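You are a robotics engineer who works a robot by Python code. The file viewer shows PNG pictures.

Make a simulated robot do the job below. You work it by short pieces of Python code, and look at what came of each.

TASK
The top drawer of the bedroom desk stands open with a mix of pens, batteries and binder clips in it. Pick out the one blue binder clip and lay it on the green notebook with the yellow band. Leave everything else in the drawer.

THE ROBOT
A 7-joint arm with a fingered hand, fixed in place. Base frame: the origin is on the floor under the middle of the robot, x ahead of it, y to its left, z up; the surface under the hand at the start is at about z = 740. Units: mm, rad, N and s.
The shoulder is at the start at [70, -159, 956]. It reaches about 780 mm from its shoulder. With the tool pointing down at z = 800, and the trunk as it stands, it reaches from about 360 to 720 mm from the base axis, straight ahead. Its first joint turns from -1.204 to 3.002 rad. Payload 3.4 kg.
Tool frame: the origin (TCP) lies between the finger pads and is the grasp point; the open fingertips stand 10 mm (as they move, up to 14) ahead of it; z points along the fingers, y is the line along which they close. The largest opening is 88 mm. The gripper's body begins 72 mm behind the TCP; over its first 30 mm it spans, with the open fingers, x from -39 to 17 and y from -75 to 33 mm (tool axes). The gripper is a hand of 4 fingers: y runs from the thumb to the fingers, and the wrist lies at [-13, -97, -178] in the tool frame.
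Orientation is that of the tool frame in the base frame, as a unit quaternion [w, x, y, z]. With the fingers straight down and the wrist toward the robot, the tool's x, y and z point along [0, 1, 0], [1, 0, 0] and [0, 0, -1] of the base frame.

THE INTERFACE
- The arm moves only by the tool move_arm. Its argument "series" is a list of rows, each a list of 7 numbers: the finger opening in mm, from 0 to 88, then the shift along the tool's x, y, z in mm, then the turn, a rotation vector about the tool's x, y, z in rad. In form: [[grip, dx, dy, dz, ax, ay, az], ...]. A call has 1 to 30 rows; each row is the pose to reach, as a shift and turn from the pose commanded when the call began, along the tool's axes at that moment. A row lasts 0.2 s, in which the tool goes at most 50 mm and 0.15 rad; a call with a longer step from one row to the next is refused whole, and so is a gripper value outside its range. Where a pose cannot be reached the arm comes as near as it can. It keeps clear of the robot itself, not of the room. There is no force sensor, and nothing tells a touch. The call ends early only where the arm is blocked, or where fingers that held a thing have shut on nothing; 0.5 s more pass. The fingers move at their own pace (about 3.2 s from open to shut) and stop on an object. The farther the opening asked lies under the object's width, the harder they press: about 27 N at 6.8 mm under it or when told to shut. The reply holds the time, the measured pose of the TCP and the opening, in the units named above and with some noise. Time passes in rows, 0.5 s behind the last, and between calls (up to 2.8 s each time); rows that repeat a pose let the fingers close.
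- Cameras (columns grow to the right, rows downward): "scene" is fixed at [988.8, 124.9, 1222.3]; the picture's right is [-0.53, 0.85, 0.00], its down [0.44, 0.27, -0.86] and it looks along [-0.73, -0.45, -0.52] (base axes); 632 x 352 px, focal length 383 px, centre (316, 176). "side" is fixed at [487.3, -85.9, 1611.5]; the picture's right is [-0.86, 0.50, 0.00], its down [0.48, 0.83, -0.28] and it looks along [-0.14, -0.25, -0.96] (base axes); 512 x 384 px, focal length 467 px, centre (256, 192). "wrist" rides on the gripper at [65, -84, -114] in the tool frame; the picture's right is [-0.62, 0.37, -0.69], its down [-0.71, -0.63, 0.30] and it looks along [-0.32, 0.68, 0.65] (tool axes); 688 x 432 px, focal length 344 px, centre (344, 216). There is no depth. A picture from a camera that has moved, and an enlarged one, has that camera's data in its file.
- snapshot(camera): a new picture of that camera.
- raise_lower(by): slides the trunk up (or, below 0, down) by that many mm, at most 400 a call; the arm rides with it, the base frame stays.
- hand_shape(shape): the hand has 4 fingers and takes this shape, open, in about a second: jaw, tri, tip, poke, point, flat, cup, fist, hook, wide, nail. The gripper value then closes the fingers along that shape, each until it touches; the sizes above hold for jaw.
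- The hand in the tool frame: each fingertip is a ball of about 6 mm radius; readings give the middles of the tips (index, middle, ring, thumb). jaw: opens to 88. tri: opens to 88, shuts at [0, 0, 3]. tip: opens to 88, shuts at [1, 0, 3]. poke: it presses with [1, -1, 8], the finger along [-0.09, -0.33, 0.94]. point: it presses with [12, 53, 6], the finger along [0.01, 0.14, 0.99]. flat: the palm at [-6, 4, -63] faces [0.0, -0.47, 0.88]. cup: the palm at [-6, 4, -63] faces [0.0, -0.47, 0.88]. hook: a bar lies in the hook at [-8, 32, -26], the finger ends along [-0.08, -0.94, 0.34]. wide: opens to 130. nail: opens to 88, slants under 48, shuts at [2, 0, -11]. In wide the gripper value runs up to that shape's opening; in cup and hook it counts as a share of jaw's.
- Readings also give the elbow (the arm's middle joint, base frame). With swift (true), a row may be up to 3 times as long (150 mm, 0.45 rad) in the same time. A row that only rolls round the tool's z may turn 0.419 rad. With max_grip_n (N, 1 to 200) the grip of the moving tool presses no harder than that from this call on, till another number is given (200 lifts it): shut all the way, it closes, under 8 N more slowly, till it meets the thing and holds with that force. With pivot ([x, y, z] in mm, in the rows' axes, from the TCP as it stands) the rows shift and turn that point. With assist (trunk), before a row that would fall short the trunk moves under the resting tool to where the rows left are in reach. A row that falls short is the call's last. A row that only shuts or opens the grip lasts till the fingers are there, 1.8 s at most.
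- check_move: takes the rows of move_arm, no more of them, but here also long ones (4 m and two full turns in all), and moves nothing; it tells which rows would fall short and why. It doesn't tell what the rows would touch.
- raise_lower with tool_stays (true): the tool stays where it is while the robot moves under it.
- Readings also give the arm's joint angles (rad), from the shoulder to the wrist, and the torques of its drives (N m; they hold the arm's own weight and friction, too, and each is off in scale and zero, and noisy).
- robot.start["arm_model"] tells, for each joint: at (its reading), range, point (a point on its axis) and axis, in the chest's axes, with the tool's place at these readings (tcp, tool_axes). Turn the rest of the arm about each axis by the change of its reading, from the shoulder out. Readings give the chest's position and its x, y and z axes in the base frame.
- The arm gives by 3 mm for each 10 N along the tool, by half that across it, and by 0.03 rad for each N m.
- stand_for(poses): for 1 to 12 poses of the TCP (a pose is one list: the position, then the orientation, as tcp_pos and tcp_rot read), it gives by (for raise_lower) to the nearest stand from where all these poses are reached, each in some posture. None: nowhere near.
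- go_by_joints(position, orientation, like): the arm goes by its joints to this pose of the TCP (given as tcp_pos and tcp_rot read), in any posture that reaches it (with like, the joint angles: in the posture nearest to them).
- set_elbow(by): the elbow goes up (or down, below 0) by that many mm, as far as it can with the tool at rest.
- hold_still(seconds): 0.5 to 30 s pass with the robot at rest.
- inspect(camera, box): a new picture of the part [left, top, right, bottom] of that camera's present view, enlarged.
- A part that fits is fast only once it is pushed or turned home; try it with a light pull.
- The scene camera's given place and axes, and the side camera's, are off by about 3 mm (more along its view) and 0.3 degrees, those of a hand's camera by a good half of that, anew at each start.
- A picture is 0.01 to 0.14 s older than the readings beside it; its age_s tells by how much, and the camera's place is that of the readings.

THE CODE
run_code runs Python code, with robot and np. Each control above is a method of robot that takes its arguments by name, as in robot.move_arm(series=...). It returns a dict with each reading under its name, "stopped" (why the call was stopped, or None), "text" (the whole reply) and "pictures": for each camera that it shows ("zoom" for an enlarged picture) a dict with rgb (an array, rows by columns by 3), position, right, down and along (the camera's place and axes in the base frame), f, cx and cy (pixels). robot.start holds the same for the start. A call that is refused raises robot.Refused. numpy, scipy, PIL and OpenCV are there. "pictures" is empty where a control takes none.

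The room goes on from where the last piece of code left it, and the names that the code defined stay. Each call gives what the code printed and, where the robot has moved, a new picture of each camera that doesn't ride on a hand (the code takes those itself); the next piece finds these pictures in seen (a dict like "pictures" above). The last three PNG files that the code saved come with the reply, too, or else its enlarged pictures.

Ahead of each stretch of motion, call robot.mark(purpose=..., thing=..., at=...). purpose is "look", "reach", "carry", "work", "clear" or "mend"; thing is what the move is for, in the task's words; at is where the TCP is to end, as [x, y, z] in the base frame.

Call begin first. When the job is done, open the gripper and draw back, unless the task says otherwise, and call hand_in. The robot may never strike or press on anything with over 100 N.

Request:
begin()

```text
The code runs in /workdir/runs/start0.
time_s: 0.0
tcp_pos: [265.5, -373.2, 974.6]
tcp_rot: [0.0, 0.707, 0.707, 0.001]
gripper_width: 87.5
shape: jaw
fingertips: [[4.5, 48.6, 1.8], [-8.3, 50.2, 1.9], [-22.7, 49.8, 0.4], [0.2, -49.6, 1.0]]
joint angles: [2.642, -0.328, -1.595, 2.182, -1.995, 1.473, 1.304]
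joint torques: [4.99, -2.9, -2.25, -3.6, 0.39, 0.22, 0.0]
elbow: [199.2, -96.3, 1196.1]
trunk travel left (down, up): [-579.0, 261.0]
chest position: [-0.5, -1.8, 955.7]
chest axes: [[1.0, 0.0, 0.0], [0.0, 1.0, 0.0011], [0.0, -0.0011, 1.0]]
at 0 s; pictures: scene, side
```

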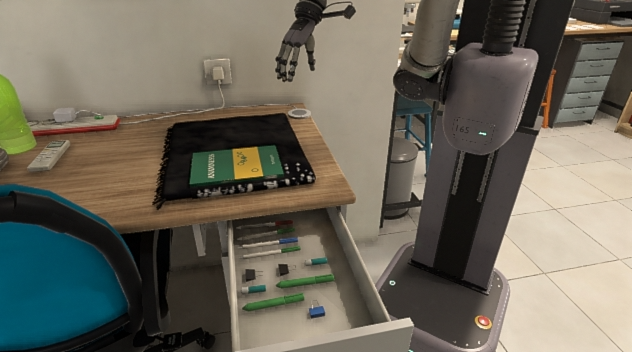

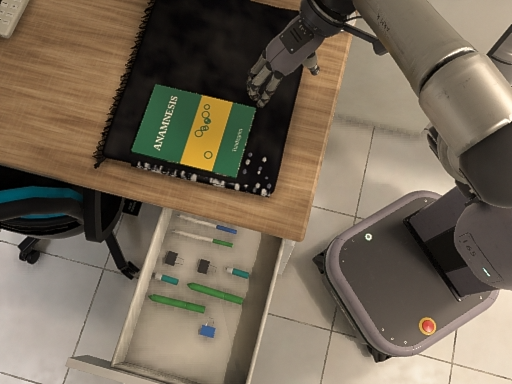

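```python
from PIL import Image
print(robot.start.keys())
print(robot.start['arm_model'])
for k,p in robot.start['pictures'].items():
    print(k,{a:b for a,b in p.items() if a!='rgb'})
z1=robot.inspect(camera='side',box=[167,295,247,355])
z2=robot.inspect(camera='scene',box=[277,285,357,335])
for z in (z1,z2):
    print(z['text'])
    print({a:(b if a!='rgb' else b.shape) for a,b in z['pictures']['zoom'].items()})
```

```text
dict_keys(['stopped', 'text', 'time_s', 'tcp_pos', 'tcp_rot', 'gripper_width', 'shape', 'fingertips', 'joint angles', 'joint torques', 'elbow', 'trunk travel left (down, up)', 'chest position', 'chest axes', 'pictures', 'arm_model'])
{'at': [2.64225, -0.32725, -1.59558, 2.18114, -1.99456, 1.47358, 1.30341], 'range': [[-1.15192, 2.96706], [-0.40143, 2.56563], [-2.56563, 2.56563], [0.03491, 2.51327], [-2.86234, 2.86234], [-2.00713, 2.00713], [-3.00197, 3.00197]], 'point': [[70.0, -91.1, 0.4], [70.0, -157.8, 0.4], [108.0, -130.7, 70.2], [200.5, -94.6, 241.3], [199.1, -192.4, 243.7], [169.0, -383.2, 197.0], [202.1, -383.3, 153.1]], 'axis': [[0.0, -1.0, 0.0011], [0.8779, -0.0005, -0.4788], [0.4534, 0.3224, 0.831], [0.8815, -0.0239, -0.4716], [-0.1516, -0.9602, -0.2346], [0.7702, -0.2635, 0.5809], [0.602, -0.001, -0.7985]], 'slides': [False, False, False, False, False, False, False], 'tcp': [265.9, -370.9, 19.2], 'tool_axes': [[0.0, 1.0, -0.0012], [1.0, 0.0, 0.0002], [0.0002, -0.0012, -1.0]]}
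scene {'position': array([ 988.8,  124.9, 1222.3]), 'right': array([-0.5291,  0.8486,  0.    ]), 'down': array([ 0.4371,  0.2725, -0.8571]), 'along': array([-0.7273, -0.4535, -0.5151]), 'f': 382.8, 'cx': 316.0, 'cy': 176.0, 'age_s': 0.06}
wrist {'position': array([ 181.6, -309.2, 1088.7]), 'right': array([ 0.3684, -0.6205,  0.6923]), 'down': array([-0.6294, -0.7145, -0.3055]), 'along': array([ 0.6842, -0.3232, -0.6538]), 'f': 344.3, 'cx': 344.0, 'cy': 216.0, 'age_s': 0.03}
side {'position': array([ 487.3,  -85.9, 1611.5]), 'right': array([-0.8641,  0.5033,  0.    ]), 'down': array([ 0.4824,  0.8283, -0.2849]), 'along': array([-0.1434, -0.2462, -0.9586]), 'f': 467.3, 'cx': 256.0, 'cy': 192.0, 'age_s': 0.089}
6.40 times; it has an f, cx and cy of its own
{'position': array([ 487.3,  -85.9, 1611.5]), 'right': array([-0.8641,  0.5033,  0.    ]), 'down': array([ 0.4824,  0.8283, -0.2849]), 'along': array([-0.1434, -0.2462, -0.9586]), 'f': 2990.8, 'cx': 569.6, 'cy': -659.2, 'age_s': 0.089, 'rgb': (384, 512, 3)}
7.04 times; it has an f, cx and cy of its own
{'position': array([ 988.8,  124.9, 1222.3]), 'right': array([-0.5291,  0.8486,  0.    ]), 'down': array([ 0.4371,  0.2725, -0.8571]), 'along': array([-0.7273, -0.4535, -0.5151]), 'f': 2694.8, 'cx': 309.0, 'cy': -767.4, 'age_s': 0.06, 'rgb': (352, 632, 3)}
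at 0 s; pictures: 002_zoom.png, 003_zoom.png
```

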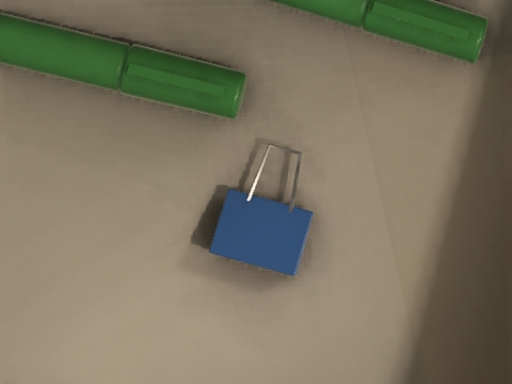

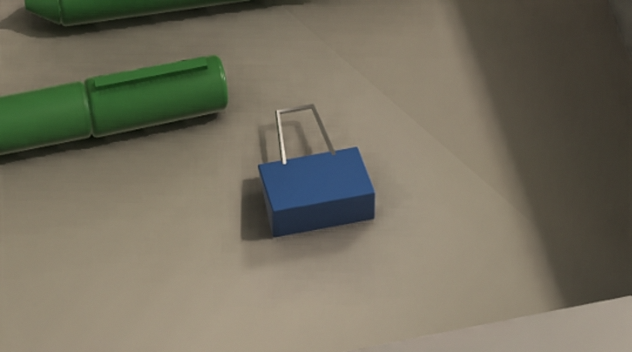

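```python
def ray(p,uv):
    d=p['along']+p['right']*(uv[0]-p['cx'])/p['f']+p['down']*(uv[1]-p['cy'])/p['f']
    return np.array(p['position'],float),d/np.linalg.norm(d)
def tri(*obs):
    A=np.zeros((3,3));b=np.zeros(3);R=[]
    for p,uv in obs:
        o,d=ray(p,uv);M=np.eye(3)-np.outer(d,d);A+=M;b+=M@o;R.append((o,M))
    x=np.linalg.solve(A,b)
    return x,[round(float(np.linalg.norm(M@(x-o))),1) for o,M in R]
def onz(p,uv,z):
    o,d=ray(p,uv);return o+d*(z-o[2])/d[2]
def proj(p,X):
    v=np.array(X,float)-p['position']
    return np.array([p['cx']+p['f']*(v@p['right'])/(v@p['along']),p['cy']+p['f']*(v@p['down'])/(v@p['along'])])
np.set_printoptions(precision=1,suppress=True)
Zs=z1['pictures']['zoom'];Zc=z2['pictures']['zoom']
for n,a,b in [('A',(229,189),(259,164)),('B',(312,211),(358,148)),('C',(295,275),(374,193)),('D',(210,251),(273,210)),('h1',(270,145),(277,111)),('h2',(300,153),(313,106))]:
    print(n,*tri((Zs,a),(Zc,b)))
S=robot.start['pictures']['side'];C=robot.start['pictures']['scene']
z3=robot.inspect(camera='side',box=[60,184,326,384])
z4=robot.inspect(camera='scene',box=[190,190,450,352])
Image.fromarray(robot.start['pictures']['wrist']['rgb']).save('w.png')
Image.fromarray(z3['pictures']['zoom']['rgb']).resize((1024,768),Image.LANCZOS).save('a.png')
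im=Image.fromarray(z4['pictures']['zoom']['rgb']);print(im.size);im.resize((im.width*2,im.height*2),Image.LANCZOS).save('b.png')
```

```text
A [ 574.  -150.4  627.8] [0.5, 0.5]
B [ 554.4 -131.1  626.7] [0.8, 0.8]
C [ 568.2 -117.2  631.5] [0.2, 0.2]
D [ 587.7 -136.8  632.3] [0.3, 0.3]
h1 [ 556.3 -155.7  628.2] [0.4, 0.4]
h2 [ 549.2 -148.6  627.6] [0.6, 0.6]
(632, 352)
at 0 s; pictures: w.png, a.png, b.png
```

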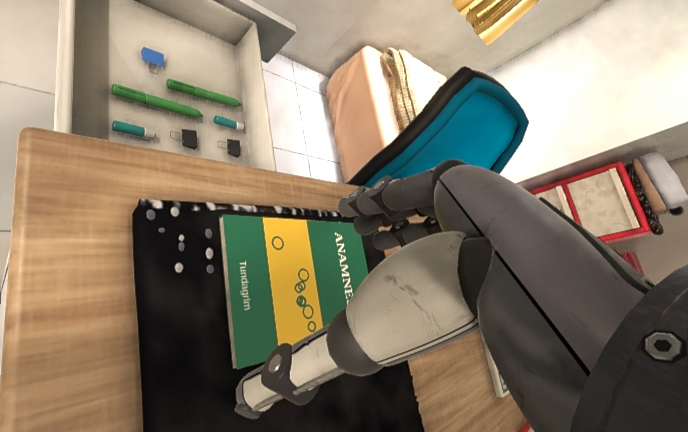

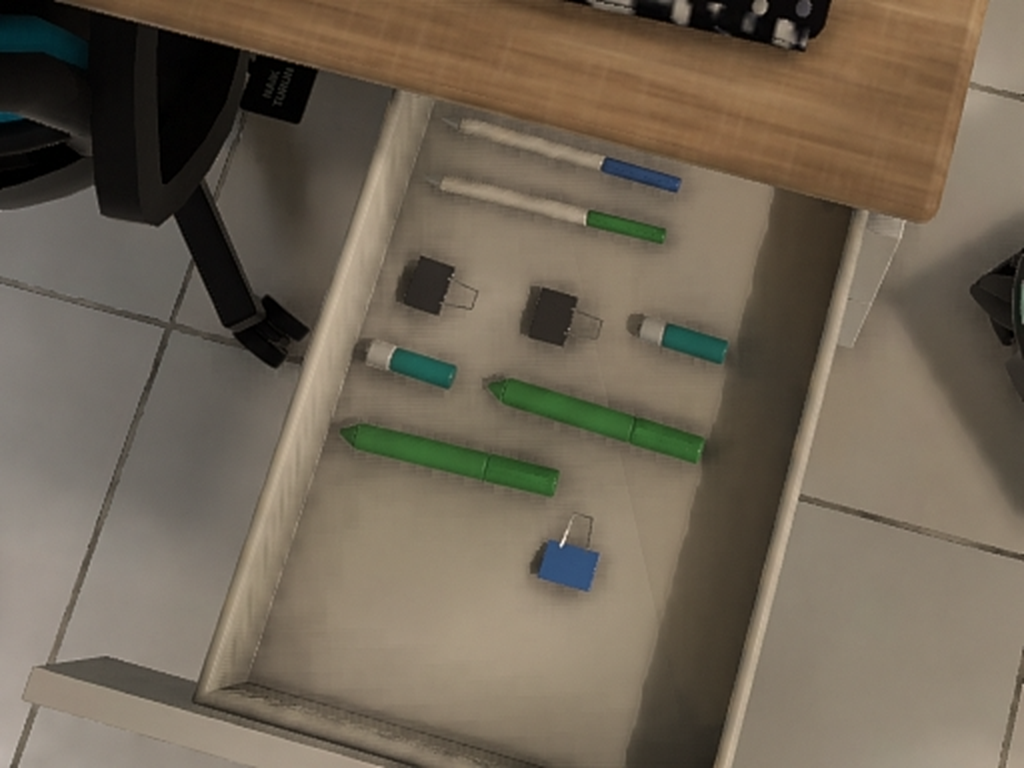

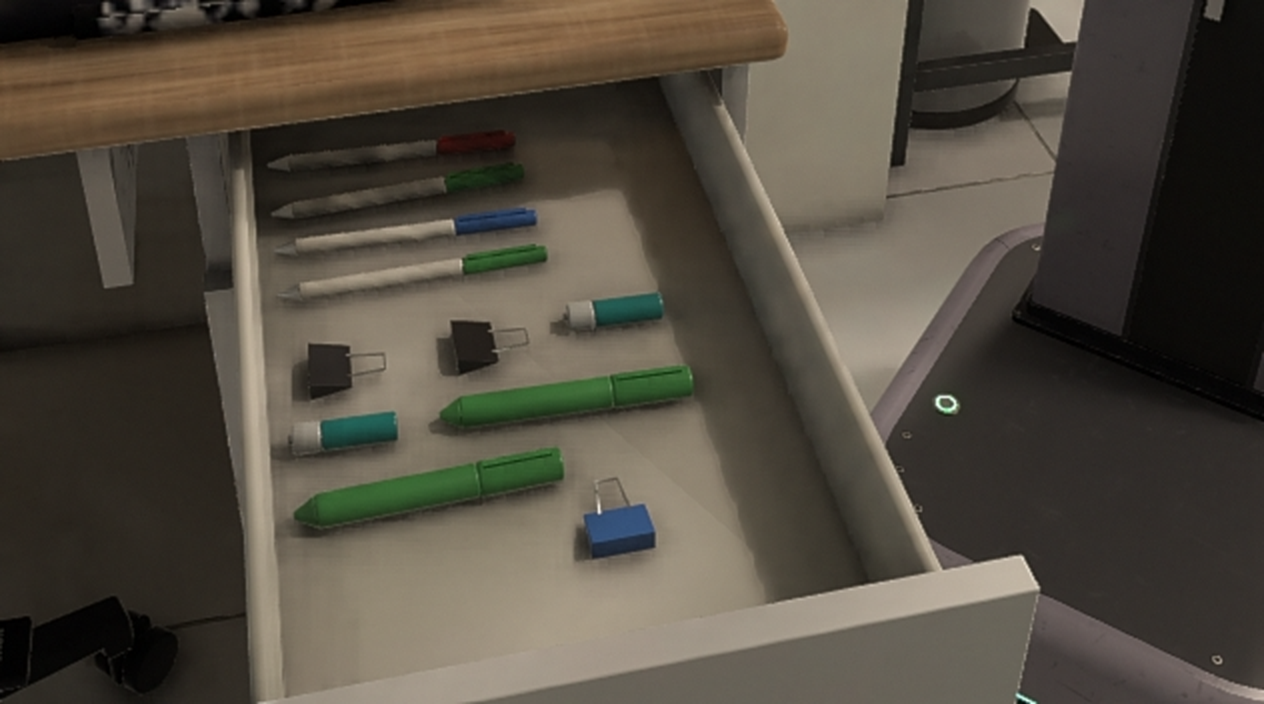

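```python
Z3=z3['pictures']['zoom'];Z4=z4['pictures']['zoom']
h=lambda a:(a[0]/2,a[1]/2)
# spine height
for top,uv in [(np.array([587.7,-136.8,632.3]),(274,236)),(np.array([568.2,-117.2,631.5]),(374,218))]:
    for dz in range(8,16): print(dz,proj(Zc,top-[0,0,dz]),uv)
print('pen tip',*tri((Z3,h((340,432))),(Z4,h((295,515)))))
print('pen2 tip',*tri((Z3,h((489,386))),(Z4,h((440,415)))))
print('white tip',*tri((Z3,h((425,181))),(Z4,h((279,297)))))
print('pen end',*tri((Z3,h((557,483))),(Z4,h((562,462)))))
print('desk corner',*tri((Z3,h((935,215))),(Z4,h((785,28)))))
z5=robot.inspect(camera='wrist',box=[110,30,200,87])
z6=robot.inspect(camera='side',box=[110,65,290,200])
z7=robot.inspect(camera='scene',box=[170,125,320,209])
Z5,Z6,Z7=[z['pictures']['zoom'] for z in (z5,z6,z7)]
```

```text
8 [272. 230.] (274, 236)
9 [272.1 232.5] (274, 236)
10 [272.1 235. ] (274, 236)
11 [272.1 237.5] (274, 236)
12 [272.1 240. ] (274, 236)
13 [272.2 242.5] (274, 236)
14 [272.2 245. ] (274, 236)
15 [272.2 247.4] (274, 236)
8 [372.6 212.9] (374, 218)
9 [372.6 215.4] (374, 218)
10 [372.5 217.8] (374, 218)
11 [372.5 220.3] (374, 218)
12 [372.4 222.8] (374, 218)
13 [372.4 225.3] (374, 218)
14 [372.3 227.8] (374, 218)
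15 [372.3 230.2] (374, 218)
pen tip [ 644.  -255.3  632. ] [0.4, 0.4]
pen2 tip [ 564.  -236.7  631.4] [0.5, 0.5]
white tip [ 542.6 -354.9  629.6] [0.1, 0.1]
pen end [ 556.5 -173.6  630.3] [0.7, 0.7]
desk corner [ 325.8 -183.6  731.7] [0.6, 0.6]
at 0 s; pictures: 006_zoom.png, 007_zoom.png, 008_zoom.png
```

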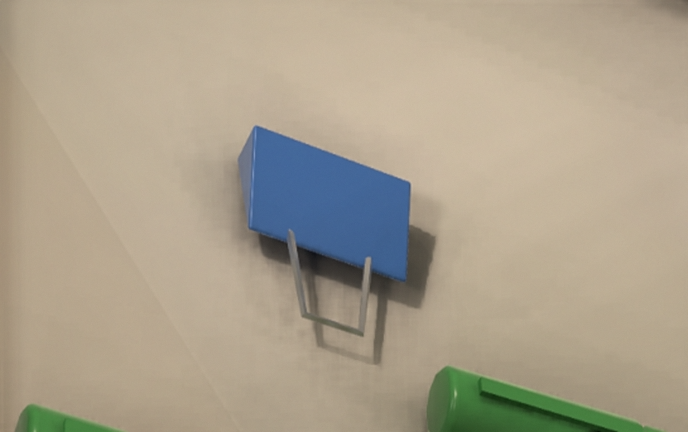

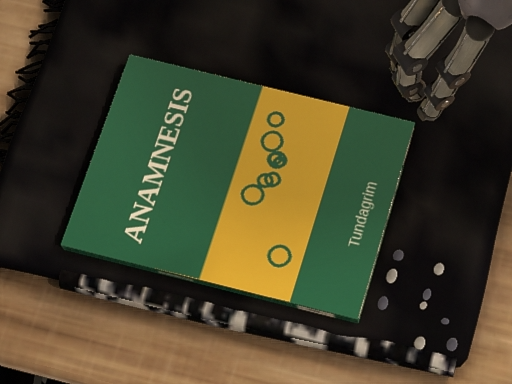

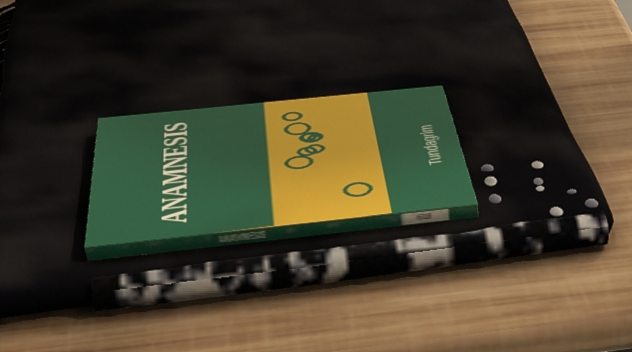

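```python
for n,a,b,c in [('A',(229,189),(259,164),(406,281)),('B',(312,211),(358,148),(250,229)),('C',(295,275),(374,193),(256,126)),('D',(210,251),(273,210),(410,182)),('h1',(270,145),(277,111),(362,333)),('h2',(300,153),(313,106),(304,315))]:
    print(n,*tri((Zs,a),(Zc,b),(Z5,c)))
NB=[]
for a,b in [((130,55),(98,118)),((414,123),(443,86)),((360,318),(478,205)),((62,245),(85,247)),((279,256),(357,189))]:
    x,e=tri((Z6,a),(Z7,b));NB.append(x);print(x,e)
print('centre',np.mean(NB[:4],0))
W=robot.start['pictures']['wrist']
# drawer rims
for z in (680,690,700,710,720):
    print(z)
    print(' near wall side',onz(Z3,h((855,212)),z),onz(Z3,h((722,765)),z),' scene',onz(Z4,h((718,105)),z),onz(Z4,h((925,570)),z))
    print(' far wall side',onz(Z3,h((408,95)),z),onz(Z3,h((208,693)),z),' scene',onz(Z4,h((247,135)),z),onz(Z4,h((275,700)),z))
    print(' front side',onz(Z3,h((35,668)),z),onz(Z3,h((400,755)),z),' scene',onz(Z4,h((1022,556)),z),onz(Z4,h((300,700)),z))
```

```text
A [ 575.  -149.2  631.1] [1.8, 1.1, 1.2]
B [ 555.6 -129.8  630.4] [2.1, 1.3, 1.4]
C [ 569.5 -115.9  635.7] [2.1, 1.3, 1.5]
D [ 588.8 -135.4  636.2] [2.0, 1.2, 1.5]
h1 [ 557.4 -154.5  631.5] [1.8, 1.1, 1.3]
h2 [ 550.4 -147.3  631.1] [1.9, 1.1, 1.3]
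[ 421.8 -597.9  771.3] [0.8, 0.8]
[ 273.8 -450.5  769.4] [2.2, 2.2]
[ 377.2 -346.7  766.3] [1.1, 1.1]
[ 526.8 -493.5  769.6] [0.4, 0.4]
[ 403.1 -411.7  769.5] [1.1, 1.1]
centre [ 399.9 -472.2  769.2]
680
 near wall side [ 352.1 -212.5  680. ] [547.4 -13.4 680. ]  scene [ 341.7 -212.5  680. ] [562.6   1.1 680. ]
 far wall side [ 526.2 -387.4  680. ] [ 747.9 -167.9  680. ]  scene [ 496.7 -411.2  680. ] [ 738.1 -175.3  680. ]
 front side [ 816.2 -221.   680. ] [679.7 -95.6 680. ]  scene [536.4  30.7 680. ] [ 733.3 -167.7  680. ]
690
 near wall side [ 353.5 -211.2  690. ] [546.8 -14.1 690. ]  scene [ 353.6 -206.2  690. ] [570.5   3.4 690. ]
 far wall side [ 525.8 -384.2  690. ] [ 745.1 -167.   690. ]  scene [ 505.8 -401.3  690. ] [ 742.7 -169.7  690. ]
 front side [ 812.6 -219.6  690. ] [677.6 -95.5 690. ]  scene [544.8  32.5 690. ] [ 738.1 -162.3  690. ]
700
 near wall side [ 355.  -209.8  700. ] [546.1 -14.9 700. ]  scene [ 365.5 -200.   700. ] [578.3   5.7 700. ]
 far wall side [ 525.4 -381.   700. ] [ 742.3 -166.2  700. ]  scene [ 514.9 -391.4  700. ] [ 747.3 -164.2  700. ]
 front side [ 809.1 -218.1  700. ] [675.6 -95.4 700. ]  scene [553.1  34.2 700. ] [ 742.8 -156.9  700. ]
710
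 near wall side [ 356.4 -208.5  710. ] [545.5 -15.7 710. ]  scene [ 377.5 -193.8  710. ] [586.2   7.9 710. ]
 far wall side [ 525.  -377.7  710. ] [ 739.5 -165.3  710. ]  scene [ 524.  -381.6  710. ] [ 752.  -158.7  710. ]
 front side [ 805.6 -216.7  710. ] [673.5 -95.3 710. ]  scene [561.4  36.  710. ] [ 747.5 -151.5  710. ]
720
 near wall side [ 357.9 -207.1  720. ] [544.8 -16.5 720. ]  scene [ 389.4 -187.6  720. ] [594.   10.2 720. ]
 far wall side [ 524.5 -374.5  720. ] [ 736.7 -164.4  720. ]  scene [ 533.  -371.7  720. ] [ 756.6 -153.1  720. ]
 front side [ 802.  -215.2  720. ] [671.5 -95.2 720. ]  scene [569.8  37.7 720. ] [ 752.2 -146.1  720. ]
at 0 s; pictures: none, as the robot has not moved
```

```python
from scipy.spatial.transform import Rotation as Rot, Slerp
def q2R(q): return Rot.from_quat([q[1],q[2],q[3],q[0]])
def R2q(R):
    q=R.as_quat();return [float(q[3]),float(q[0]),float(q[1]),float(q[2])]
cmd_p=np.array(robot.start['tcp_pos'],float);cmd_R=q2R(robot.start['tcp_rot'])
def rows_for(way):
    out=[]
    for g,p,R in way:
        out.append([float(g)]+[float(a) for a in cmd_R.inv().apply(np.array(p,float)-cmd_p)]+[float(a) for a in (cmd_R.inv()*R).as_rotvec()])
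    return out
def go(way,**k):
    global cmd_p,cmd_R
    r=robot.move_arm(series=rows_for(way),**k)
    cmd_p=np.array(way[-1][1],float);cmd_R=way[-1][2]
    print(r['text']);return r
def bez(P,n):
    P=np.array(P,float);t=np.linspace(0,1,400)
    from math import comb
    k=len(P)-1
    c=sum(comb(k,i)*((1-t)**(k-i)*t**i)[:,None]*P[i] for i in range(k+1))
    s=np.r_[0,np.cumsum(np.linalg.norm(np.diff(c,axis=0),axis=1))]
    a=np.arange(1,n+1)/n;e=a*a*(3-2*a)
    return np.stack([np.interp(e*s[-1],s,c[:,j]) for j in range(3)],1),e
ang=np.radians(-45.0)
vy=np.array([np.cos(ang),np.sin(ang),0]);vz=np.array([0,0,-1.]);vx=np.cross(vy,vz)
Rg=Rot.from_matrix(np.stack([vx,vy,vz],1));print(vx,vy,R2q(Rg))
clip=np.array([572.0,-132.8,0])
pre=clip+2*vx+[0,0,675]
pts,e=bez([cmd_p,cmd_p+[120,95,-10],pre+[0,0,190],pre],18)
sl=Slerp([0,1],Rot.concatenate([cmd_R,Rg]))
way=[(88+(46-88)*min(1,(i+1)/12),p,sl(min(1,ee/0.85))) for i,(p,ee) in enumerate(zip(pts,e))]
print(pts, np.linalg.norm(np.diff(pts,axis=0),axis=1))
print(robot.check_move(series=rows_for(way+[(46,pre-[0,0,45],Rg),(28,pre+[0,0,120],Rg),(28,[400,-472,840],Rg),(28,[400,-472,778],Rg)]))['text'])
```

```text
[0.7 0.7 0. ] [ 0.7 -0.7  0. ] [0.0, 0.9238795325112867, 0.3826834323650898, 0.0]
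[[ 269.3 -370.2  974.3]
 [ 279.9 -361.8  973. ]
 [ 296.6 -348.6  970.3]
 [ 318.3 -331.5  965.4]
 [ 344.  -311.3  957.7]
 [ 372.6 -288.8  946.9]
 [ 403.  -264.8  932.4]
 [ 434.2 -240.4  914.2]
 [ 464.7 -216.5  892.1]
 [ 493.3 -194.1  866.2]
 [ 518.7 -174.2  837. ]
 [ 539.6 -157.9  805.3]
 [ 555.1 -145.7  772.8]
 [ 565.2 -137.8  741.8]
 [ 570.6 -133.6  714.6]
 [ 572.8 -131.9  693.4]
 [ 573.4 -131.4  679.8]
 [ 573.4 -131.4  675. ]] [13.7 21.4 28.  33.6 38.  41.3 43.5 44.6 44.6 43.5 41.3 38.  33.6 28.
 21.4 13.7  4.8]
would fall short: row 5, 6, 7, 8, 9, 10, 11, 12, 13, 14, 15, 16, 17, 18, 19, 20, 21 (row 5: joint 2, 6 at its end (1 is at the shoulder); short by 32.0 mm and 0.052 rad; another posture of the arm reaches the last pose; with assist the robot looks for a place from which the rows are in reach)
fingertips at the last pose, as now bent (base frame): [[438.0, -502.0, 776.0], [429.0, -513.0, 775.0], [419.0, -523.0, 778.0], [365.0, -436.0, 777.0]]
at 0 s; pictures: scene, side
```

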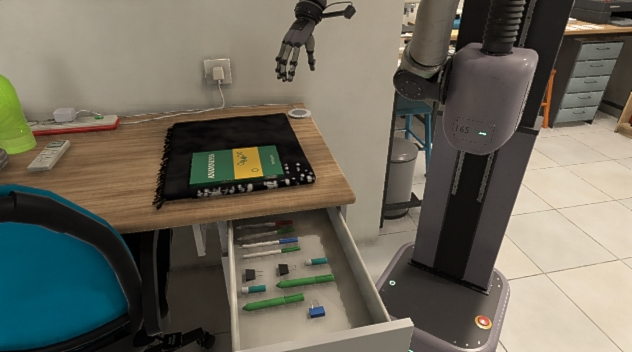

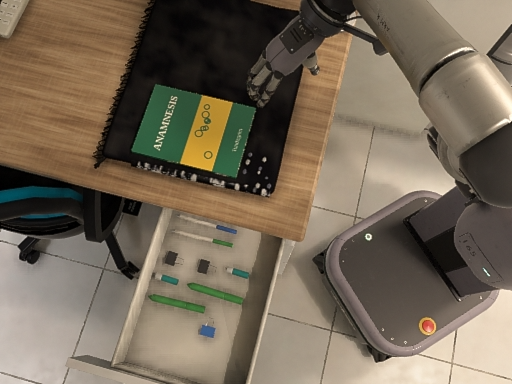

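```python
from scipy.optimize import least_squares
M=robot.start['arm_model'];q0=np.array(M['at']);rng=np.array(M['range']);Pj=np.array(M['point']);Aj=np.array(M['axis']);Aj=Aj/np.linalg.norm(Aj,axis=1)[:,None]
T0=np.array(M['tool_axes']).T;chest=np.array(robot.start['chest position'])
def rodr(a,t):
    K=np.array([[0,-a[2],a[1]],[a[2],0,-a[0]],[-a[1],a[0],0]]);return np.eye(3)+np.sin(t)*K+(1-np.cos(t))*K@K
def fk(q,dz=0):
    R=np.eye(3);t=np.zeros(3);pts=[]
    for i in range(7):
        pts.append(R@Pj[i]+t+chest+[0,0,dz])
        Ri=rodr(Aj[i],q[i]-q0[i]);t=t+R@(Pj[i]-Ri@Pj[i]);R=R@Ri
    return R@np.array(M['tcp'])+t+chest+[0,0,dz],R@T0,np.array(pts)
def ik(p,R,qi,dz=0,marg=0.05,w=0.3):
    Rm=R.as_matrix()
    def f(q):
        a,b,_=fk(q,dz);return np.r_[a-p,200*Rot.from_matrix(b@Rm.T).as_rotvec(),w*(q-qi)]
    s=least_squares(f,np.clip(qi,rng[:,0]+marg+1e-3,rng[:,1]-marg-1e-3),bounds=(rng[:,0]+marg,rng[:,1]-marg),max_nfev=60)
    return s.x,np.linalg.norm(s.fun[:6])
def Ryaw(deg):
    a=np.radians(deg);y=np.array([np.cos(a),np.sin(a),0]);z=np.array([0,0,-1.]);return Rot.from_matrix(np.stack([np.cross(y,z),y,z],1))
np.set_printoptions(precision=2,suppress=True,linewidth=160)
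rs=np.random.default_rng(0)
G=np.array([573.4,-131.4,632])
for dz in (0,100,200):
    print('dz',dz);sols=[]
    for k in range(25):
        q,err=ik(G,Rg,rs.uniform(rng[:,0],rng[:,1]) if k else q0,dz)
        if err<1: sols.append(q)
    for q in sorted(sols,key=lambda q:q[0]): print(q,fk(q,dz)[2][3].round())
```

```text
dz 0
[ 0.89  0.49  2.09  1.49  0.32  1.65 -1.59] [ 279. -269.  804.]
[ 0.93  0.51  2.02  1.49  0.37  1.64 -1.55] [ 283. -274.  813.]
[ 1.21  0.57  1.61  1.49 -2.5  -1.52  1.8 ] [ 305. -287.  870.]
[ 1.23  0.57  1.58  1.49  0.66  1.51 -1.33] [ 306. -287.  874.]
[ 1.32  0.57  1.46  1.49  0.73  1.47 -1.28] [ 312. -286.  890.]
[ 1.39  0.56  1.35  1.49  0.8   1.42 -1.23] [ 317. -284.  906.]
[ 1.44  0.55  1.29  1.49 -2.3  -1.4   1.94] [ 319. -282.  915.]
[ 1.69  0.43  0.9   1.49 -2.07 -1.2   2.08] [ 333. -256.  971.]
[ 1.78  0.35  0.75  1.49 -1.97 -1.1   2.13] [ 337. -238.  992.]
[ 1.84  0.29  0.65  1.49  1.24  1.03 -0.98] [ 339. -224. 1006.]
[ 1.84  0.28  0.64  1.49  1.25  1.02 -0.97] [ 339. -222. 1007.]
[ 1.89  0.22  0.55  1.49  1.32  0.95 -0.95] [ 340. -207. 1018.]
[ 2.02 -0.35 -0.09  1.49 -1.06 -0.39  2.07] [ 319.  -66. 1044.]
[ 2.02 -0.35 -0.09  1.49 -1.06 -0.39  2.07] [ 319.  -66. 1044.]
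[ 2.02 -0.35 -0.09  1.49  2.08  0.39 -1.07] [ 319.  -66. 1044.]
dz 100
[ 0.88  0.43  1.86  1.23 -2.81 -1.38  1.7 ] [ 279. -251.  893.]
[ 1.12  0.45  1.44  1.23  0.6   1.28 -1.24] [ 306. -255.  938.]
[ 1.13  0.45  1.43  1.23  0.6   1.28 -1.23] [ 307. -255.  940.]
[ 1.16  0.44  1.38  1.23  0.64  1.26 -1.21] [ 310. -254.  946.]
[ 1.34  0.38  1.07  1.23  0.84  1.15 -1.08] [ 328. -241.  981.]
[ 1.48  0.29  0.8   1.23 -2.12 -1.03  2.17] [ 341. -219. 1011.]
[ 1.5   0.26  0.74  1.23  1.05  1.   -0.95] [ 343. -213. 1017.]
[ 1.64  0.04  0.36  1.23  1.35  0.76 -0.84] [ 351. -160. 1049.]
[ 1.65 -0.    0.3   1.23  1.4   0.73 -0.82] [ 350. -151. 1052.]
[ 1.66 -0.01  0.28  1.23 -1.72 -0.71  2.32] [ 350. -148. 1053.]
[ 1.67 -0.06  0.22  1.23  1.48  0.67 -0.81] [ 350. -137. 1056.]
[ 1.67 -0.35 -0.19  1.23 -1.18 -0.39  2.25] [ 335.  -68. 1056.]
[ 1.68 -0.31 -0.12  1.23  1.86  0.43 -0.86] [ 339.  -79. 1058.]
[ 1.69 -0.16  0.08  1.23 -1.52 -0.57  2.33] [ 347. -112. 1059.]
dz 200
[ 0.81  0.19  1.79  0.71  0.27  1.04 -1.39] [ 277. -186.  968.]
[ 0.84  0.2   1.7   0.71 -2.81 -1.03  1.79] [ 281. -187.  973.]
[ 0.92  0.2   1.47  0.71 -2.64 -1.    1.87] [ 291. -187.  986.]
[ 0.95  0.2   1.4   0.71  0.55  0.99 -1.25] [ 294. -187.  990.]
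[ 1.03  0.17  1.17  0.71  0.73  0.94 -1.17] [ 304. -182. 1002.]
[ 1.13  0.11  0.86  0.71  0.97  0.86 -1.08] [ 314. -170. 1019.]
[ 1.15  0.09  0.77  0.71  1.04  0.84 -1.06] [ 317. -166. 1023.]
[ 1.2   0.03  0.57  0.71  1.22  0.77 -1.02] [ 321. -154. 1031.]
[ 1.2  -0.35 -0.52  0.71 -0.69 -0.41  1.95] [ 310.  -77. 1037.]
[ 1.21  0.02  0.51  0.71 -1.88 -0.75  2.13] [ 322. -150. 1033.]
[ 1.21 -0.    0.46  0.71  1.31  0.74 -1.  ] [ 323. -147. 1035.]
[ 1.22 -0.01  0.43  0.71  1.33  0.73 -1.  ] [ 323. -145. 1036.]
[ 1.23 -0.31 -0.38  0.71  2.25  0.45 -1.11] [ 314.  -85. 1040.]
[ 1.24 -0.05  0.32  0.71  1.44  0.69 -0.98] [ 324. -136. 1039.]
[ 1.24 -0.08  0.25  0.71  1.51  0.66 -0.98] [ 324. -131. 1040.]
[ 1.24 -0.25 -0.23  0.71 -1.1  -0.49  2.1 ] [ 319.  -96. 1043.]
[ 1.25 -0.22 -0.14  0.71 -1.21 -0.52  2.12] [ 320. -102. 1043.]
[ 1.25 -0.14  0.07  0.71  1.69  0.6  -0.98] [ 323. -118. 1043.]
[ 1.25 -0.19 -0.05  0.71 -1.32 -0.55  2.14] [ 322. -109. 1043.]
at 0 s; pictures: none, as the robot has not moved
```

```python
def track(way,qi=q0,dz=0,show=True):
    q=qi.copy();out=[]
    for g,p,R in way:
        q,err=ik(np.array(p,float),R,q,dz,marg=0.03,w=1.0);out.append((q,err))
        if show: print(np.round(p),q,round(err,1),fk(q,dz)[2][3].round())
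    return out
_=track(way)
def mk(c1,c2,r0,r1,n=18,yaw_mid=0):
    pts,e=bez([cmd_p,cmd_p+c1,pre+c2,pre],n)
    w=[]
    for i,(p,ee) in enumerate(zip(pts,e)):
        s=np.clip((ee-r0)/(r1-r0),0,1)
        w.append((88+(46-88)*min(1,(i+1)/12),p,Ryaw(-45*s+yaw_mid*4*s*(1-s))))
    return w
for name,a in {'early turn':([120,95,-10],[0,0,190],0,0.4),'straight':([80,60,-70],[0,0,130],0,0.85),'straight early':([80,60,-70],[0,0,130],0,0.45),'x first':([200,0,-80],[0,0,150],0,0.85),'x first early':([200,0,-80],[0,0,150],0,0.45),'down first':([40,0,-130],[0,0,170],0,0.6)}.items():
    print(name,robot.check_move(series=rows_for(mk(*a)))['text'].split('\n')[0])
```

```text
[ 269. -370.  974.] [ 2.64 -0.34 -1.59  2.19 -1.98  1.47  1.32] 0.0 [ 202.  -93. 1195.]
[ 280. -362.  973.] [ 2.44 -0.37 -1.71  2.21 -1.86  1.61  1.31] 0.0 [ 241.  -84. 1166.]
[ 297. -349.  970.] [ 2.09 -0.37 -1.95  2.23 -1.67  1.86  1.34] 0.0 [ 298.  -83. 1100.]
[ 318. -332.  965.] [ 1.9  -0.37 -2.05  2.24 -1.54  1.98  1.46] 8.3 [ 320.  -82. 1057.]
[ 344. -311.  958.] [ 1.84 -0.37 -2.04  2.19 -1.46  1.98  1.6 ] 30.9 [ 326.  -82. 1040.]
[ 373. -289.  947.] [ 1.71 -0.37 -2.07  2.11 -1.34  1.98  1.8 ] 53.5 [ 334.  -81. 1008.]
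[ 403. -265.  932.] [ 1.15 -0.37 -2.54  2.19 -0.95  1.98  2.3 ] 61.6 [322. -73. 868.]
[ 434. -240.  914.] [ 1.1  -0.37 -2.54  2.11 -0.84  1.98  2.48] 58.8 [317. -73. 856.]
[ 465. -216.  892.] [ 1.07 -0.37 -2.54  2.   -0.78  1.98  2.64] 61.6 [315. -73. 849.]
[ 493. -194.  866.] [ 1.06 -0.37 -2.54  1.86 -0.76  1.98  2.81] 69.8 [314. -73. 847.]
[ 519. -174.  837.] [ 1.06 -0.37 -2.54  1.7  -0.77  1.94  2.97] 80.6 [314. -73. 847.]
[ 540. -158.  805.] [ 1.01 -0.37 -2.54  1.64 -0.73  1.86  2.97] 93.3 [308. -73. 835.]
[ 555. -146.  773.] [ 0.95 -0.37 -2.54  1.6  -0.68  1.77  2.97] 107.7 [300. -73. 821.]
[ 565. -138.  742.] [ 0.89 -0.37 -2.54  1.57 -0.62  1.69  2.97] 117.3 [291. -73. 806.]
[ 571. -134.  715.] [ 0.83 -0.37 -2.54  1.54 -0.57  1.6   2.97] 119.9 [282. -73. 793.]
[ 573. -132.  693.] [ 0.78 -0.37 -2.54  1.53 -0.52  1.54  2.97] 120.8 [274. -73. 783.]
[ 573. -131.  680.] [ 0.75 -0.37 -2.54  1.52 -0.5   1.5   2.97] 120.8 [268. -73. 777.]
[ 573. -131.  675.] [ 0.74 -0.37 -2.54  1.52 -0.49  1.48  2.97] 120.7 [266. -73. 775.]
early turn would fall short: row 5, 6, 7, 8, 9, 10, 11, 12, 13, 14, 15, 16, 17, 18 (row 5: joint 2, 6 at its end (1 is at the shoulder); short by 26.0 mm and 0.087 rad; another posture of the arm reaches the last pose; with assist the robot looks for a place from which the rows are in reach)
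straight would fall short: row 5, 6, 7, 8, 9, 10, 11, 12, 13, 14, 15, 16, 17, 18 (row 5: joint 2, 6 at its end (1 is at the shoulder); short by 10.0 mm and 0.017 rad; another posture of the arm reaches the last pose; with assist the robot looks for a place from which the rows are in reach)
straight early would fall short: row 5, 6, 7, 8, 9, 10, 11, 12, 13, 14, 15, 16, 17, 18 (row 5: joint 2, 6 at its end (1 is at the shoulder); short by 11.0 mm and 0.035 rad; another posture of the arm reaches the last pose; with assist the robot looks for a place from which the rows are in reach)
x first would fall short: row 11, 12, 13, 14, 15, 16, 17, 18 (row 11: the arm would meet the robot's body; short by 43.0 mm and 0.07 rad; another posture of the arm reaches the last pose; with assist the robot looks for a place from which the rows are in reach)
x first early would fall short: row 5, 6, 7, 8, 9, 10, 11, 12, 13, 14, 15, 16, 17, 18 (row 5: the arm would meet the robot's body; short by 21.0 mm and 0.07 rad; another posture of the arm reaches the last pose; with assist the robot looks for a place from which the rows are in reach)
down first would fall short: row 5, 6, 7, 8, 9, 10, 11, 12, 13, 14, 15, 16, 17, 18 (row 5: the arm would meet the robot's body; short by 11.0 mm and 0.035 rad; another posture of the arm reaches the last pose; with assist the robot looks for a place from which the rows are in reach)
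at 0 s; pictures: scene, side
```

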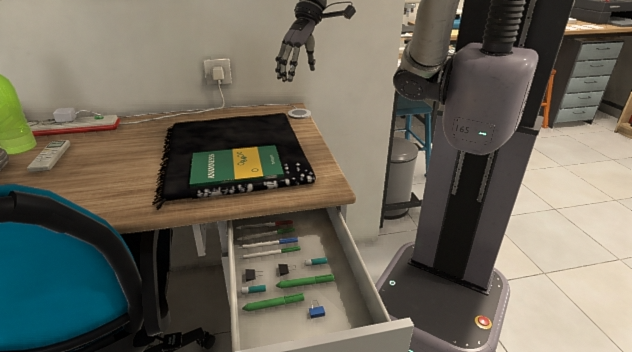

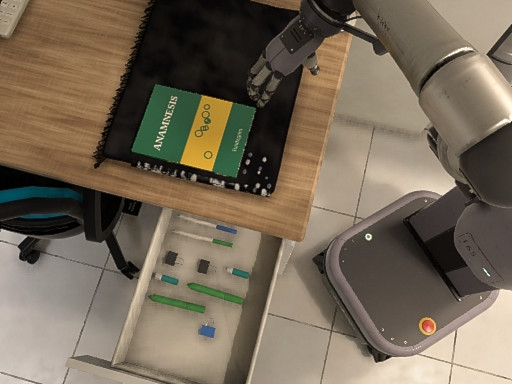

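```python
hover=np.array([573.4,-131.4,790.])
cands=[]
for seed in ([1.44,0.55,1.29,1.49,-2.3,-1.4,1.94],[1.8,0.35,0.75,1.49,-1.97,-1.1,2.13],[2.0,0.15,0.4,1.49,-1.7,-.8,2.2],[2.1,-0.1,0.1,1.49,-1.4,-.6,2.2],[1.84,0.29,0.65,1.49,1.24,1.03,-0.98]):
    q,err=ik(hover,Rg,np.array(seed),w=1.0);cands.append(q)
    print('cand',q,round(err,2),fk(q)[2][3].round())
    for s in np.linspace(0,1,11):
        a,b,c=fk(q0+(q-q0)*s)
        d=hover-cmd_p;t=np.clip((a-cmd_p)@d/(d@d),0,1)
        print('   ',a.round(),'dev',round(np.linalg.norm(a-cmd_p-t*d)),'z',b[:,2],'elb',c[3].round(),'wr',c[5].round())
```

```text
cand [ 1.7   0.62  1.43  1.62 -2.1  -1.64  1.77] 0.0 [ 312. -300.  984.]
    [ 265. -373.  975.] dev 1 z [ 0. -0. -1.] elb [ 200.  -96. 1197.] wr [ 168. -385. 1153.]
    [ 304. -393.  890.] dev 80 z [-0.24 -0.06 -0.97] elb [ 232. -122. 1183.] wr [ 254. -398. 1086.]
    [ 340. -390.  803.] dev 147 z [-0.39 -0.15 -0.91] elb [ 259. -145. 1163.] wr [ 322. -384. 1005.]
    [ 374. -360.  722.] dev 197 z [-0.43 -0.23 -0.87] elb [ 282. -166. 1140.] wr [ 369. -345.  924.]
    [ 409. -306.  656.] dev 226 z [-0.4  -0.28 -0.87] elb [ 300. -185. 1115.] wr [ 399. -286.  857.]
    [ 442. -236.  614.] dev 230 z [-0.32 -0.29 -0.9 ] elb [ 313. -203. 1089.] wr [ 416. -216.  815.]
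    [ 477. -164.  605.] dev 211 z [-0.23 -0.25 -0.94] elb [ 322. -221. 1065.] wr [ 428. -147.  801.]
    [ 512. -107.  627.] dev 176 z [-0.13 -0.18 -0.97] elb [ 325. -239. 1042.] wr [441. -90. 816.]
    [544. -80. 674.] dev 131 z [-0.06 -0.12 -0.99] elb [ 325. -258. 1021.] wr [457. -54. 855.]
    [567. -89. 732.] dev 72 z [-0.01 -0.06 -1.  ] elb [ 320. -278. 1001.] wr [477. -47. 908.]
    [ 573. -131.  790.] dev 0 z [ 0. -0. -1.] elb [ 312. -300.  984.] wr [496. -72. 968.]
cand [ 2.1   0.47  0.87  1.62 -1.75 -1.3   1.9 ] 0.0 [ 302. -266. 1073.]
    [ 265. -373.  975.] dev 1 z [ 0. -0. -1.] elb [ 200.  -96. 1197.] wr [ 168. -385. 1153.]
    [ 306. -398.  915.] dev 65 z [-0.16 -0.06 -0.99] elb [ 221. -118. 1189.] wr [ 237. -399. 1106.]
    [ 348. -406.  853.] dev 119 z [-0.25 -0.12 -0.96] elb [ 240. -138. 1179.] wr [ 299. -395. 1050.]
    [ 392. -395.  794.] dev 158 z [-0.29 -0.18 -0.94] elb [ 256. -156. 1166.] wr [ 350. -373.  992.]
    [ 435. -365.  743.] dev 180 z [-0.28 -0.22 -0.94] elb [ 270. -173. 1152.] wr [ 391. -335.  939.]
    [ 475. -321.  706.] dev 182 z [-0.24 -0.23 -0.94] elb [ 282. -189. 1138.] wr [ 422. -285.  898.]
    [ 510. -269.  687.] dev 166 z [-0.18 -0.21 -0.96] elb [ 291. -204. 1123.] wr [ 445. -230.  875.]
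    [ 538. -217.  688.] dev 135 z [-0.12 -0.18 -0.98] elb [ 297. -219. 1110.] wr [ 463. -174.  871.]
    [ 559. -173.  708.] dev 93 z [-0.06 -0.12 -0.99] elb [ 301. -234. 1096.] wr [ 476. -125.  887.]
    [ 571. -144.  744.] dev 48 z [-0.02 -0.06 -1.  ] elb [ 303. -250. 1084.] wr [487. -90. 921.]
    [ 573. -131.  790.] dev 0 z [ 0. -0. -1.] elb [ 302. -266. 1073.] wr [496. -72. 968.]
cand [ 2.31  0.24  0.53  1.62 -1.47 -1.02  1.91] 0.0 [ 290. -213. 1122.]
    [ 265. -373.  975.] dev 1 z [ 0. -0. -1.] elb [ 200.  -96. 1197.] wr [ 168. -385. 1153.]
    [ 308. -398.  933.] dev 55 z [-0.1  -0.07 -0.99] elb [ 215. -112. 1192.] wr [ 229. -396. 1119.]
    [ 355. -410.  889.] dev 101 z [-0.15 -0.13 -0.98] elb [ 229. -126. 1185.] wr [ 286. -394. 1079.]
    [ 404. -406.  847.] dev 136 z [-0.16 -0.18 -0.97] elb [ 241. -139. 1178.] wr [ 337. -378. 1036.]
    [ 451. -387.  809.] dev 155 z [-0.15 -0.21 -0.97] elb [ 252. -151. 1170.] wr [ 381. -349.  995.]
    [ 493. -354.  777.] dev 159 z [-0.12 -0.22 -0.97] elb [ 262. -162. 1161.] wr [ 417. -310.  960.]
    [ 529. -312.  756.] dev 148 z [-0.08 -0.2  -0.98] elb [ 270. -173. 1152.] wr [ 446. -263.  935.]
    [ 555. -264.  747.] dev 123 z [-0.04 -0.17 -0.98] elb [ 277. -183. 1144.] wr [ 467. -211.  922.]
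    [ 571. -216.  750.] dev 88 z [-0.01 -0.12 -0.99] elb [ 283. -192. 1136.] wr [ 482. -159.  923.]
    [ 577. -170.  764.] dev 46 z [ 0.   -0.07 -1.  ] elb [ 287. -202. 1129.] wr [ 491. -111.  939.]
    [ 573. -131.  790.] dev 0 z [ 0. -0. -1.] elb [ 290. -213. 1122.] wr [496. -72. 968.]
cand [ 2.4   0.03  0.31  1.62 -1.21 -0.8   1.85] 0.01 [ 278. -160. 1144.]
    [ 265. -373.  975.] dev 1 z [ 0. -0. -1.] elb [ 200.  -96. 1197.] wr [ 168. -385. 1153.]
    [ 312. -397.  946.] dev 51 z [-0.05 -0.08 -1.  ] elb [ 211. -106. 1193.] wr [ 224. -392. 1129.]
    [ 363. -409.  916.] dev 94 z [-0.07 -0.15 -0.99] elb [ 222. -115. 1188.] wr [ 278. -389. 1099.]
    [ 415. -408.  886.] dev 126 z [-0.06 -0.2  -0.98] elb [ 233. -122. 1182.] wr [ 329. -375. 1066.]
    [ 464. -393.  857.] dev 145 z [-0.04 -0.23 -0.97] elb [ 242. -129. 1176.] wr [ 374. -350. 1034.]
    [ 508. -365.  832.] dev 151 z [-0.01 -0.23 -0.97] elb [ 250. -135. 1170.] wr [ 412. -315. 1003.]
    [ 543. -328.  811.] dev 143 z [ 0.02 -0.22 -0.98] elb [ 258. -141. 1164.] wr [ 443. -273.  978.]
    [ 568. -283.  795.] dev 122 z [ 0.04 -0.18 -0.98] elb [ 264. -146. 1158.] wr [ 467. -224.  961.]
    [ 581. -234.  786.] dev 90 z [ 0.05 -0.13 -0.99] elb [ 270. -151. 1153.] wr [ 483. -173.  952.]
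    [ 583. -183.  784.] dev 49 z [ 0.03 -0.07 -1.  ] elb [ 275. -155. 1148.] wr [ 493. -121.  955.]
    [ 573. -131.  790.] dev 0 z [ 0. -0. -1.] elb [ 278. -160. 1144.] wr [496. -72. 968.]
cand [ 2.17  0.42  0.78  1.62  1.46  1.23 -1.23] 0.0 [ 299. -254. 1088.]
    [ 265. -373.  975.] dev 1 z [ 0. -0. -1.] elb [ 200.  -96. 1197.] wr [ 168. -385. 1153.]
    [ 364. -372.  956.] dev 62 z [ 0.23 -0.06 -0.97] elb [ 219. -116. 1190.] wr [ 235. -398. 1110.]
    [ 455. -352.  941.] dev 108 z [ 0.49 -0.05 -0.87] elb [ 236. -135. 1181.] wr [ 295. -395. 1058.]
    [ 531. -326.  934.] dev 142 z [ 0.71 -0.04 -0.7 ] elb [ 252. -152. 1170.] wr [ 346. -375. 1004.]
    [ 587. -305.  933.] dev 169 z [ 0.85 -0.08 -0.51] elb [ 265. -168. 1158.] wr [ 389. -340.  955.]
    [ 624. -294.  929.] dev 187 z [ 0.9  -0.21 -0.37] elb [ 276. -183. 1145.] wr [ 422. -294.  915.]
    [ 642. -290.  912.] dev 191 z [ 0.85 -0.38 -0.36] elb [ 285. -197. 1133.] wr [ 446. -241.  891.]
    [ 643. -283.  880.] dev 175 z [ 0.71 -0.5  -0.49] elb [ 292. -211. 1120.] wr [ 465. -186.  884.]
    [ 629. -259.  837.] dev 137 z [ 0.5  -0.49 -0.71] elb [ 296. -225. 1109.] wr [ 478. -136.  896.]
    [ 604. -207.  800.] dev 79 z [ 0.25 -0.31 -0.92] elb [ 299. -239. 1098.] wr [489. -97. 925.]
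    [ 573. -131.  790.] dev 0 z [ 0. -0. -1.] elb [ 299. -254. 1088.] wr [496. -72. 968.]
at 0 s; pictures: none, as the robot has not moved
```

```python
qh=cands[3]
G=np.array([573.4,-131.4,632.]);PL=np.array([400,-472,778.])
w1=[(46,hover+(G-hover)*s,Rg) for s in np.linspace(.2,1,5)]
o=track(w1,qh)
pts,e=bez([G,G+[0,0,260],PL+[0,0,130],PL],20)
for yaw in (-45,-70):
    print(yaw)
    o2=track([(28,p,Ryaw(-45+(yaw+45)*np.clip((ee-.2)/.7,0,1))) for p,ee in zip(pts,e)],o[-1][0])
```

```text
[ 573. -131.  758.] [ 2.34  0.    0.28  1.62 -1.26 -0.75  1.92] 0.0 [ 290. -152. 1130.]
[ 573. -131.  727.] [ 2.26 -0.03  0.24  1.61 -1.3  -0.7   2.  ] 0.0 [ 302. -143. 1113.]
[ 573. -131.  695.] [ 2.19 -0.07  0.21  1.58 -1.35 -0.66  2.08] 0.0 [ 313. -135. 1094.]
[ 573. -131.  664.] [ 2.1  -0.1   0.18  1.54 -1.39 -0.62  2.15] 0.0 [ 323. -127. 1072.]
[ 573. -131.  632.] [ 2.01 -0.12  0.15  1.49 -1.44 -0.6   2.22] 0.0 [ 332. -121. 1049.]
-45
[ 573. -131.  636.] [ 2.02 -0.12  0.15  1.5  -1.43 -0.6   2.21] 0.0 [ 331. -122. 1052.]
[ 573. -132.  647.] [ 2.06 -0.11  0.16  1.52 -1.42 -0.61  2.19] 0.0 [ 328. -124. 1061.]
[ 572. -133.  665.] [ 2.11 -0.09  0.18  1.55 -1.4  -0.62  2.16] 0.0 [ 323. -128. 1074.]
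[ 570. -137.  688.] [ 2.18 -0.07  0.19  1.59 -1.38 -0.64  2.11] 0.0 [ 314. -135. 1092.]
[ 566. -145.  716.] [ 2.26 -0.03  0.21  1.65 -1.35 -0.65  2.06] 0.0 [ 303. -146. 1112.]
[ 560. -158.  745.] [ 2.35  0.02  0.21  1.71 -1.33 -0.67  2.  ] 0.0 [ 288. -160. 1134.]
[ 550. -177.  774.] [ 2.45  0.08  0.2   1.77 -1.32 -0.68  1.93] 0.0 [ 269. -177. 1154.]
[ 537. -202.  800.] [ 2.56  0.15  0.17  1.84 -1.32 -0.68  1.85] 0.0 [ 246. -197. 1172.]
[ 522. -232.  822.] [ 2.66  0.23  0.11  1.9  -1.32 -0.68  1.78] 0.0 [ 222. -219. 1185.]
[ 506. -265.  839.] [ 2.76  0.3   0.04  1.96 -1.34 -0.67  1.69] 0.0 [ 196. -241. 1194.]
[ 488. -300.  851.] [ 2.85  0.37 -0.05  2.   -1.36 -0.66  1.61] 0.0 [ 171. -262. 1197.]
[ 470. -335.  857.] [ 2.94  0.43 -0.15  2.02 -1.37 -0.63  1.52] 0.0 [ 148. -280. 1198.]
[ 452. -369.  857.] [ 2.94  0.27 -0.36  2.03 -1.15 -0.4   1.31] 0.0 [ 150. -245. 1212.]
[ 436. -401.  852.] [ 2.94  0.27 -0.48  2.03 -1.06 -0.3   1.16] 0.0 [ 148. -247. 1212.]
[ 422. -429.  842.] [ 2.94  0.32 -0.56  2.02 -1.07 -0.25  1.1 ] 0.0 [ 146. -261. 1207.]
[ 411. -450.  827.] [ 2.91  0.35 -0.63  2.01 -1.1  -0.18  1.08] 0.0 [ 150. -271. 1201.]
[ 404. -464.  810.] [ 2.85  0.36 -0.68  2.   -1.12 -0.09  1.1 ] 0.0 [ 164. -274. 1195.]
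[ 401. -470.  793.] [ 2.76  0.34 -0.72  2.   -1.1   0.01  1.11] 0.0 [ 185. -270. 1188.]
[ 400. -472.  782.] [ 2.7   0.31 -0.74  2.   -1.07  0.07  1.12] 0.0 [ 200. -264. 1182.]
[ 400. -472.  778.] [ 2.67  0.31 -0.74  2.   -1.06  0.1   1.12] 0.0 [ 206. -262. 1180.]
-70
[ 573. -131.  636.] [ 2.02 -0.12  0.15  1.5  -1.43 -0.6   2.21] 0.0 [ 331. -122. 1052.]
[ 573. -132.  647.] [ 2.06 -0.11  0.16  1.52 -1.42 -0.61  2.19] 0.0 [ 328. -124. 1061.]
[ 572. -133.  665.] [ 2.11 -0.09  0.18  1.55 -1.4  -0.62  2.16] 0.0 [ 323. -128. 1074.]
[ 570. -137.  688.] [ 2.18 -0.07  0.19  1.59 -1.38 -0.64  2.11] 0.0 [ 314. -135. 1092.]
[ 566. -145.  716.] [ 2.26 -0.03  0.21  1.65 -1.35 -0.65  2.06] 0.0 [ 303. -146. 1112.]
[ 560. -158.  745.] [ 2.35  0.02  0.21  1.7  -1.33 -0.67  2.  ] 0.0 [ 288. -159. 1133.]
[ 550. -177.  774.] [ 2.44  0.07  0.2   1.76 -1.29 -0.71  1.95] 0.0 [ 270. -174. 1152.]
[ 537. -202.  800.] [ 2.54  0.13  0.18  1.81 -1.26 -0.74  1.9 ] 0.0 [ 250. -192. 1169.]
[ 522. -232.  822.] [ 2.63  0.19  0.13  1.86 -1.25 -0.77  1.85] 0.0 [ 229. -210. 1182.]
[ 506. -265.  839.] [ 2.72  0.25  0.07  1.91 -1.25 -0.78  1.81] 0.0 [ 207. -227. 1192.]
[ 488. -300.  851.] [ 2.8   0.31 -0.01  1.94 -1.26 -0.79  1.77] 0.0 [ 187. -244. 1197.]
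[ 470. -335.  857.] [ 2.86  0.35 -0.1   1.97 -1.28 -0.78  1.73] 0.0 [ 169. -259. 1200.]
[ 452. -369.  857.] [ 2.91  0.39 -0.2   1.98 -1.3  -0.77  1.71] 0.0 [ 155. -272. 1199.]
[ 436. -401.  852.] [ 2.94  0.41 -0.3   1.98 -1.32 -0.73  1.69] 0.0 [ 148. -279. 1198.]
[ 422. -429.  842.] [ 2.94  0.43 -0.39  1.98 -1.35 -0.68  1.69] 0.0 [ 146. -285. 1196.]
[ 411. -450.  827.] [ 2.92  0.45 -0.45  1.97 -1.39 -0.63  1.72] 0.0 [ 149. -293. 1190.]
[ 404. -464.  810.] [ 2.88  0.48 -0.49  1.97 -1.46 -0.58  1.77] 0.0 [ 155. -300. 1184.]
[ 401. -470.  793.] [ 2.84  0.49 -0.51  1.97 -1.53 -0.54  1.84] 0.0 [ 164. -304. 1178.]
[ 400. -472.  782.] [ 2.81  0.5  -0.51  1.97 -1.58 -0.52  1.89] 0.0 [ 171. -306. 1174.]
[ 400. -472.  778.] [ 2.8   0.5  -0.51  1.97 -1.6  -0.51  1.92] 0.0 [ 173. -306. 1172.]
at 0 s; pictures: none, as the robot has not moved
```

```python
hover=np.array([573.4,-131.4,815.])
qh,err=ik(hover,Rg,np.array([2.42,0.13,0.42,1.61,-1.28,-0.93,1.82]),w=1.0);print(qh,err)
print(np.array([fk(q0+(qh-q0)*s)[0] for s in np.linspace(0,1,11)]).round())
robot.mark(purpose='reach',thing='blue binder clip',at=[573.,-132.,634.])
r=robot.hand_shape(shape='tip');print(r['text'])
r=robot.go_by_joints(position=hover.tolist(),orientation=R2q(Rg),like=qh.tolist());print(r['text'])
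cmd_p=hover.copy();cmd_R=Rg
w=robot.snapshot(camera='wrist');W1=w['pictures']['wrist'];Image.fromarray(W1['rgb']).save('w.png')
```

```text
[ 2.42  0.14  0.41  1.61 -1.28 -0.93  1.82] 6.290793774201006e-05
[[ 265. -373.  975.]
 [ 311. -399.  941.]
 [ 362. -411.  907.]
 [ 414. -409.  874.]
 [ 463. -393.  844.]
 [ 507. -363.  820.]
 [ 543. -324.  802.]
 [ 568. -278.  792.]
 [ 581. -229.  790.]
 [ 583. -179.  798.]
 [ 573. -131.  815.]]
time_s: 0.9
tcp_pos: [265.4, -373.1, 974.4]
tcp_rot: [0.0, 0.707, 0.707, 0.001]
gripper_width: 87.8
shape: tip
fingertips: [[0.9, 49.3, 1.9], [-6.7, -3.0, -34.4], [-21.5, -5.7, -44.1], [0.2, -49.6, 1.0]]
joint angles: [2.642, -0.326, -1.595, 2.182, -1.995, 1.473, 1.304]
joint torques: [5.37, -2.49, -2.21, -3.26, 0.35, 0.17, -0.04]
elbow: [199.2, -96.3, 1196.1]
trunk travel left (down, up): [-579.0, 261.0]
chest position: [-0.5, -1.8, 955.7]
chest axes: [[1.0, 0.0, 0.0], [0.0, 1.0, 0.0011], [0.0, -0.0011, 1.0]]
time_s: 4.7
tcp_pos: [573.4, -131.4, 814.3]
tcp_rot: [-0.001, 0.924, 0.383, -0.001]
gripper_width: 87.8
shape: tip
fingertips: [[0.1, 48.9, 2.1], [-7.6, -2.3, -39.9], [-21.3, -5.7, -47.1], [0.2, -49.6, 1.0]]
joint angles: [2.44, 0.091, 0.363, 1.618, -1.218, -0.88, 1.798]
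joint torques: [11.91, -0.68, 2.05, -3.69, -0.23, -0.02, -0.06]
elbow: [270.4, -174.1, 1154.7]
trunk travel left (down, up): [-579.0, 261.0]
chest position: [-0.2, 0.2, 956.0]
chest axes: [[1.0, 0.0, -0.0008], [0.0, 1.0, 0.0008], [0.0008, -0.0008, 1.0]]
at 5 s; pictures: scene, side, w.png
```

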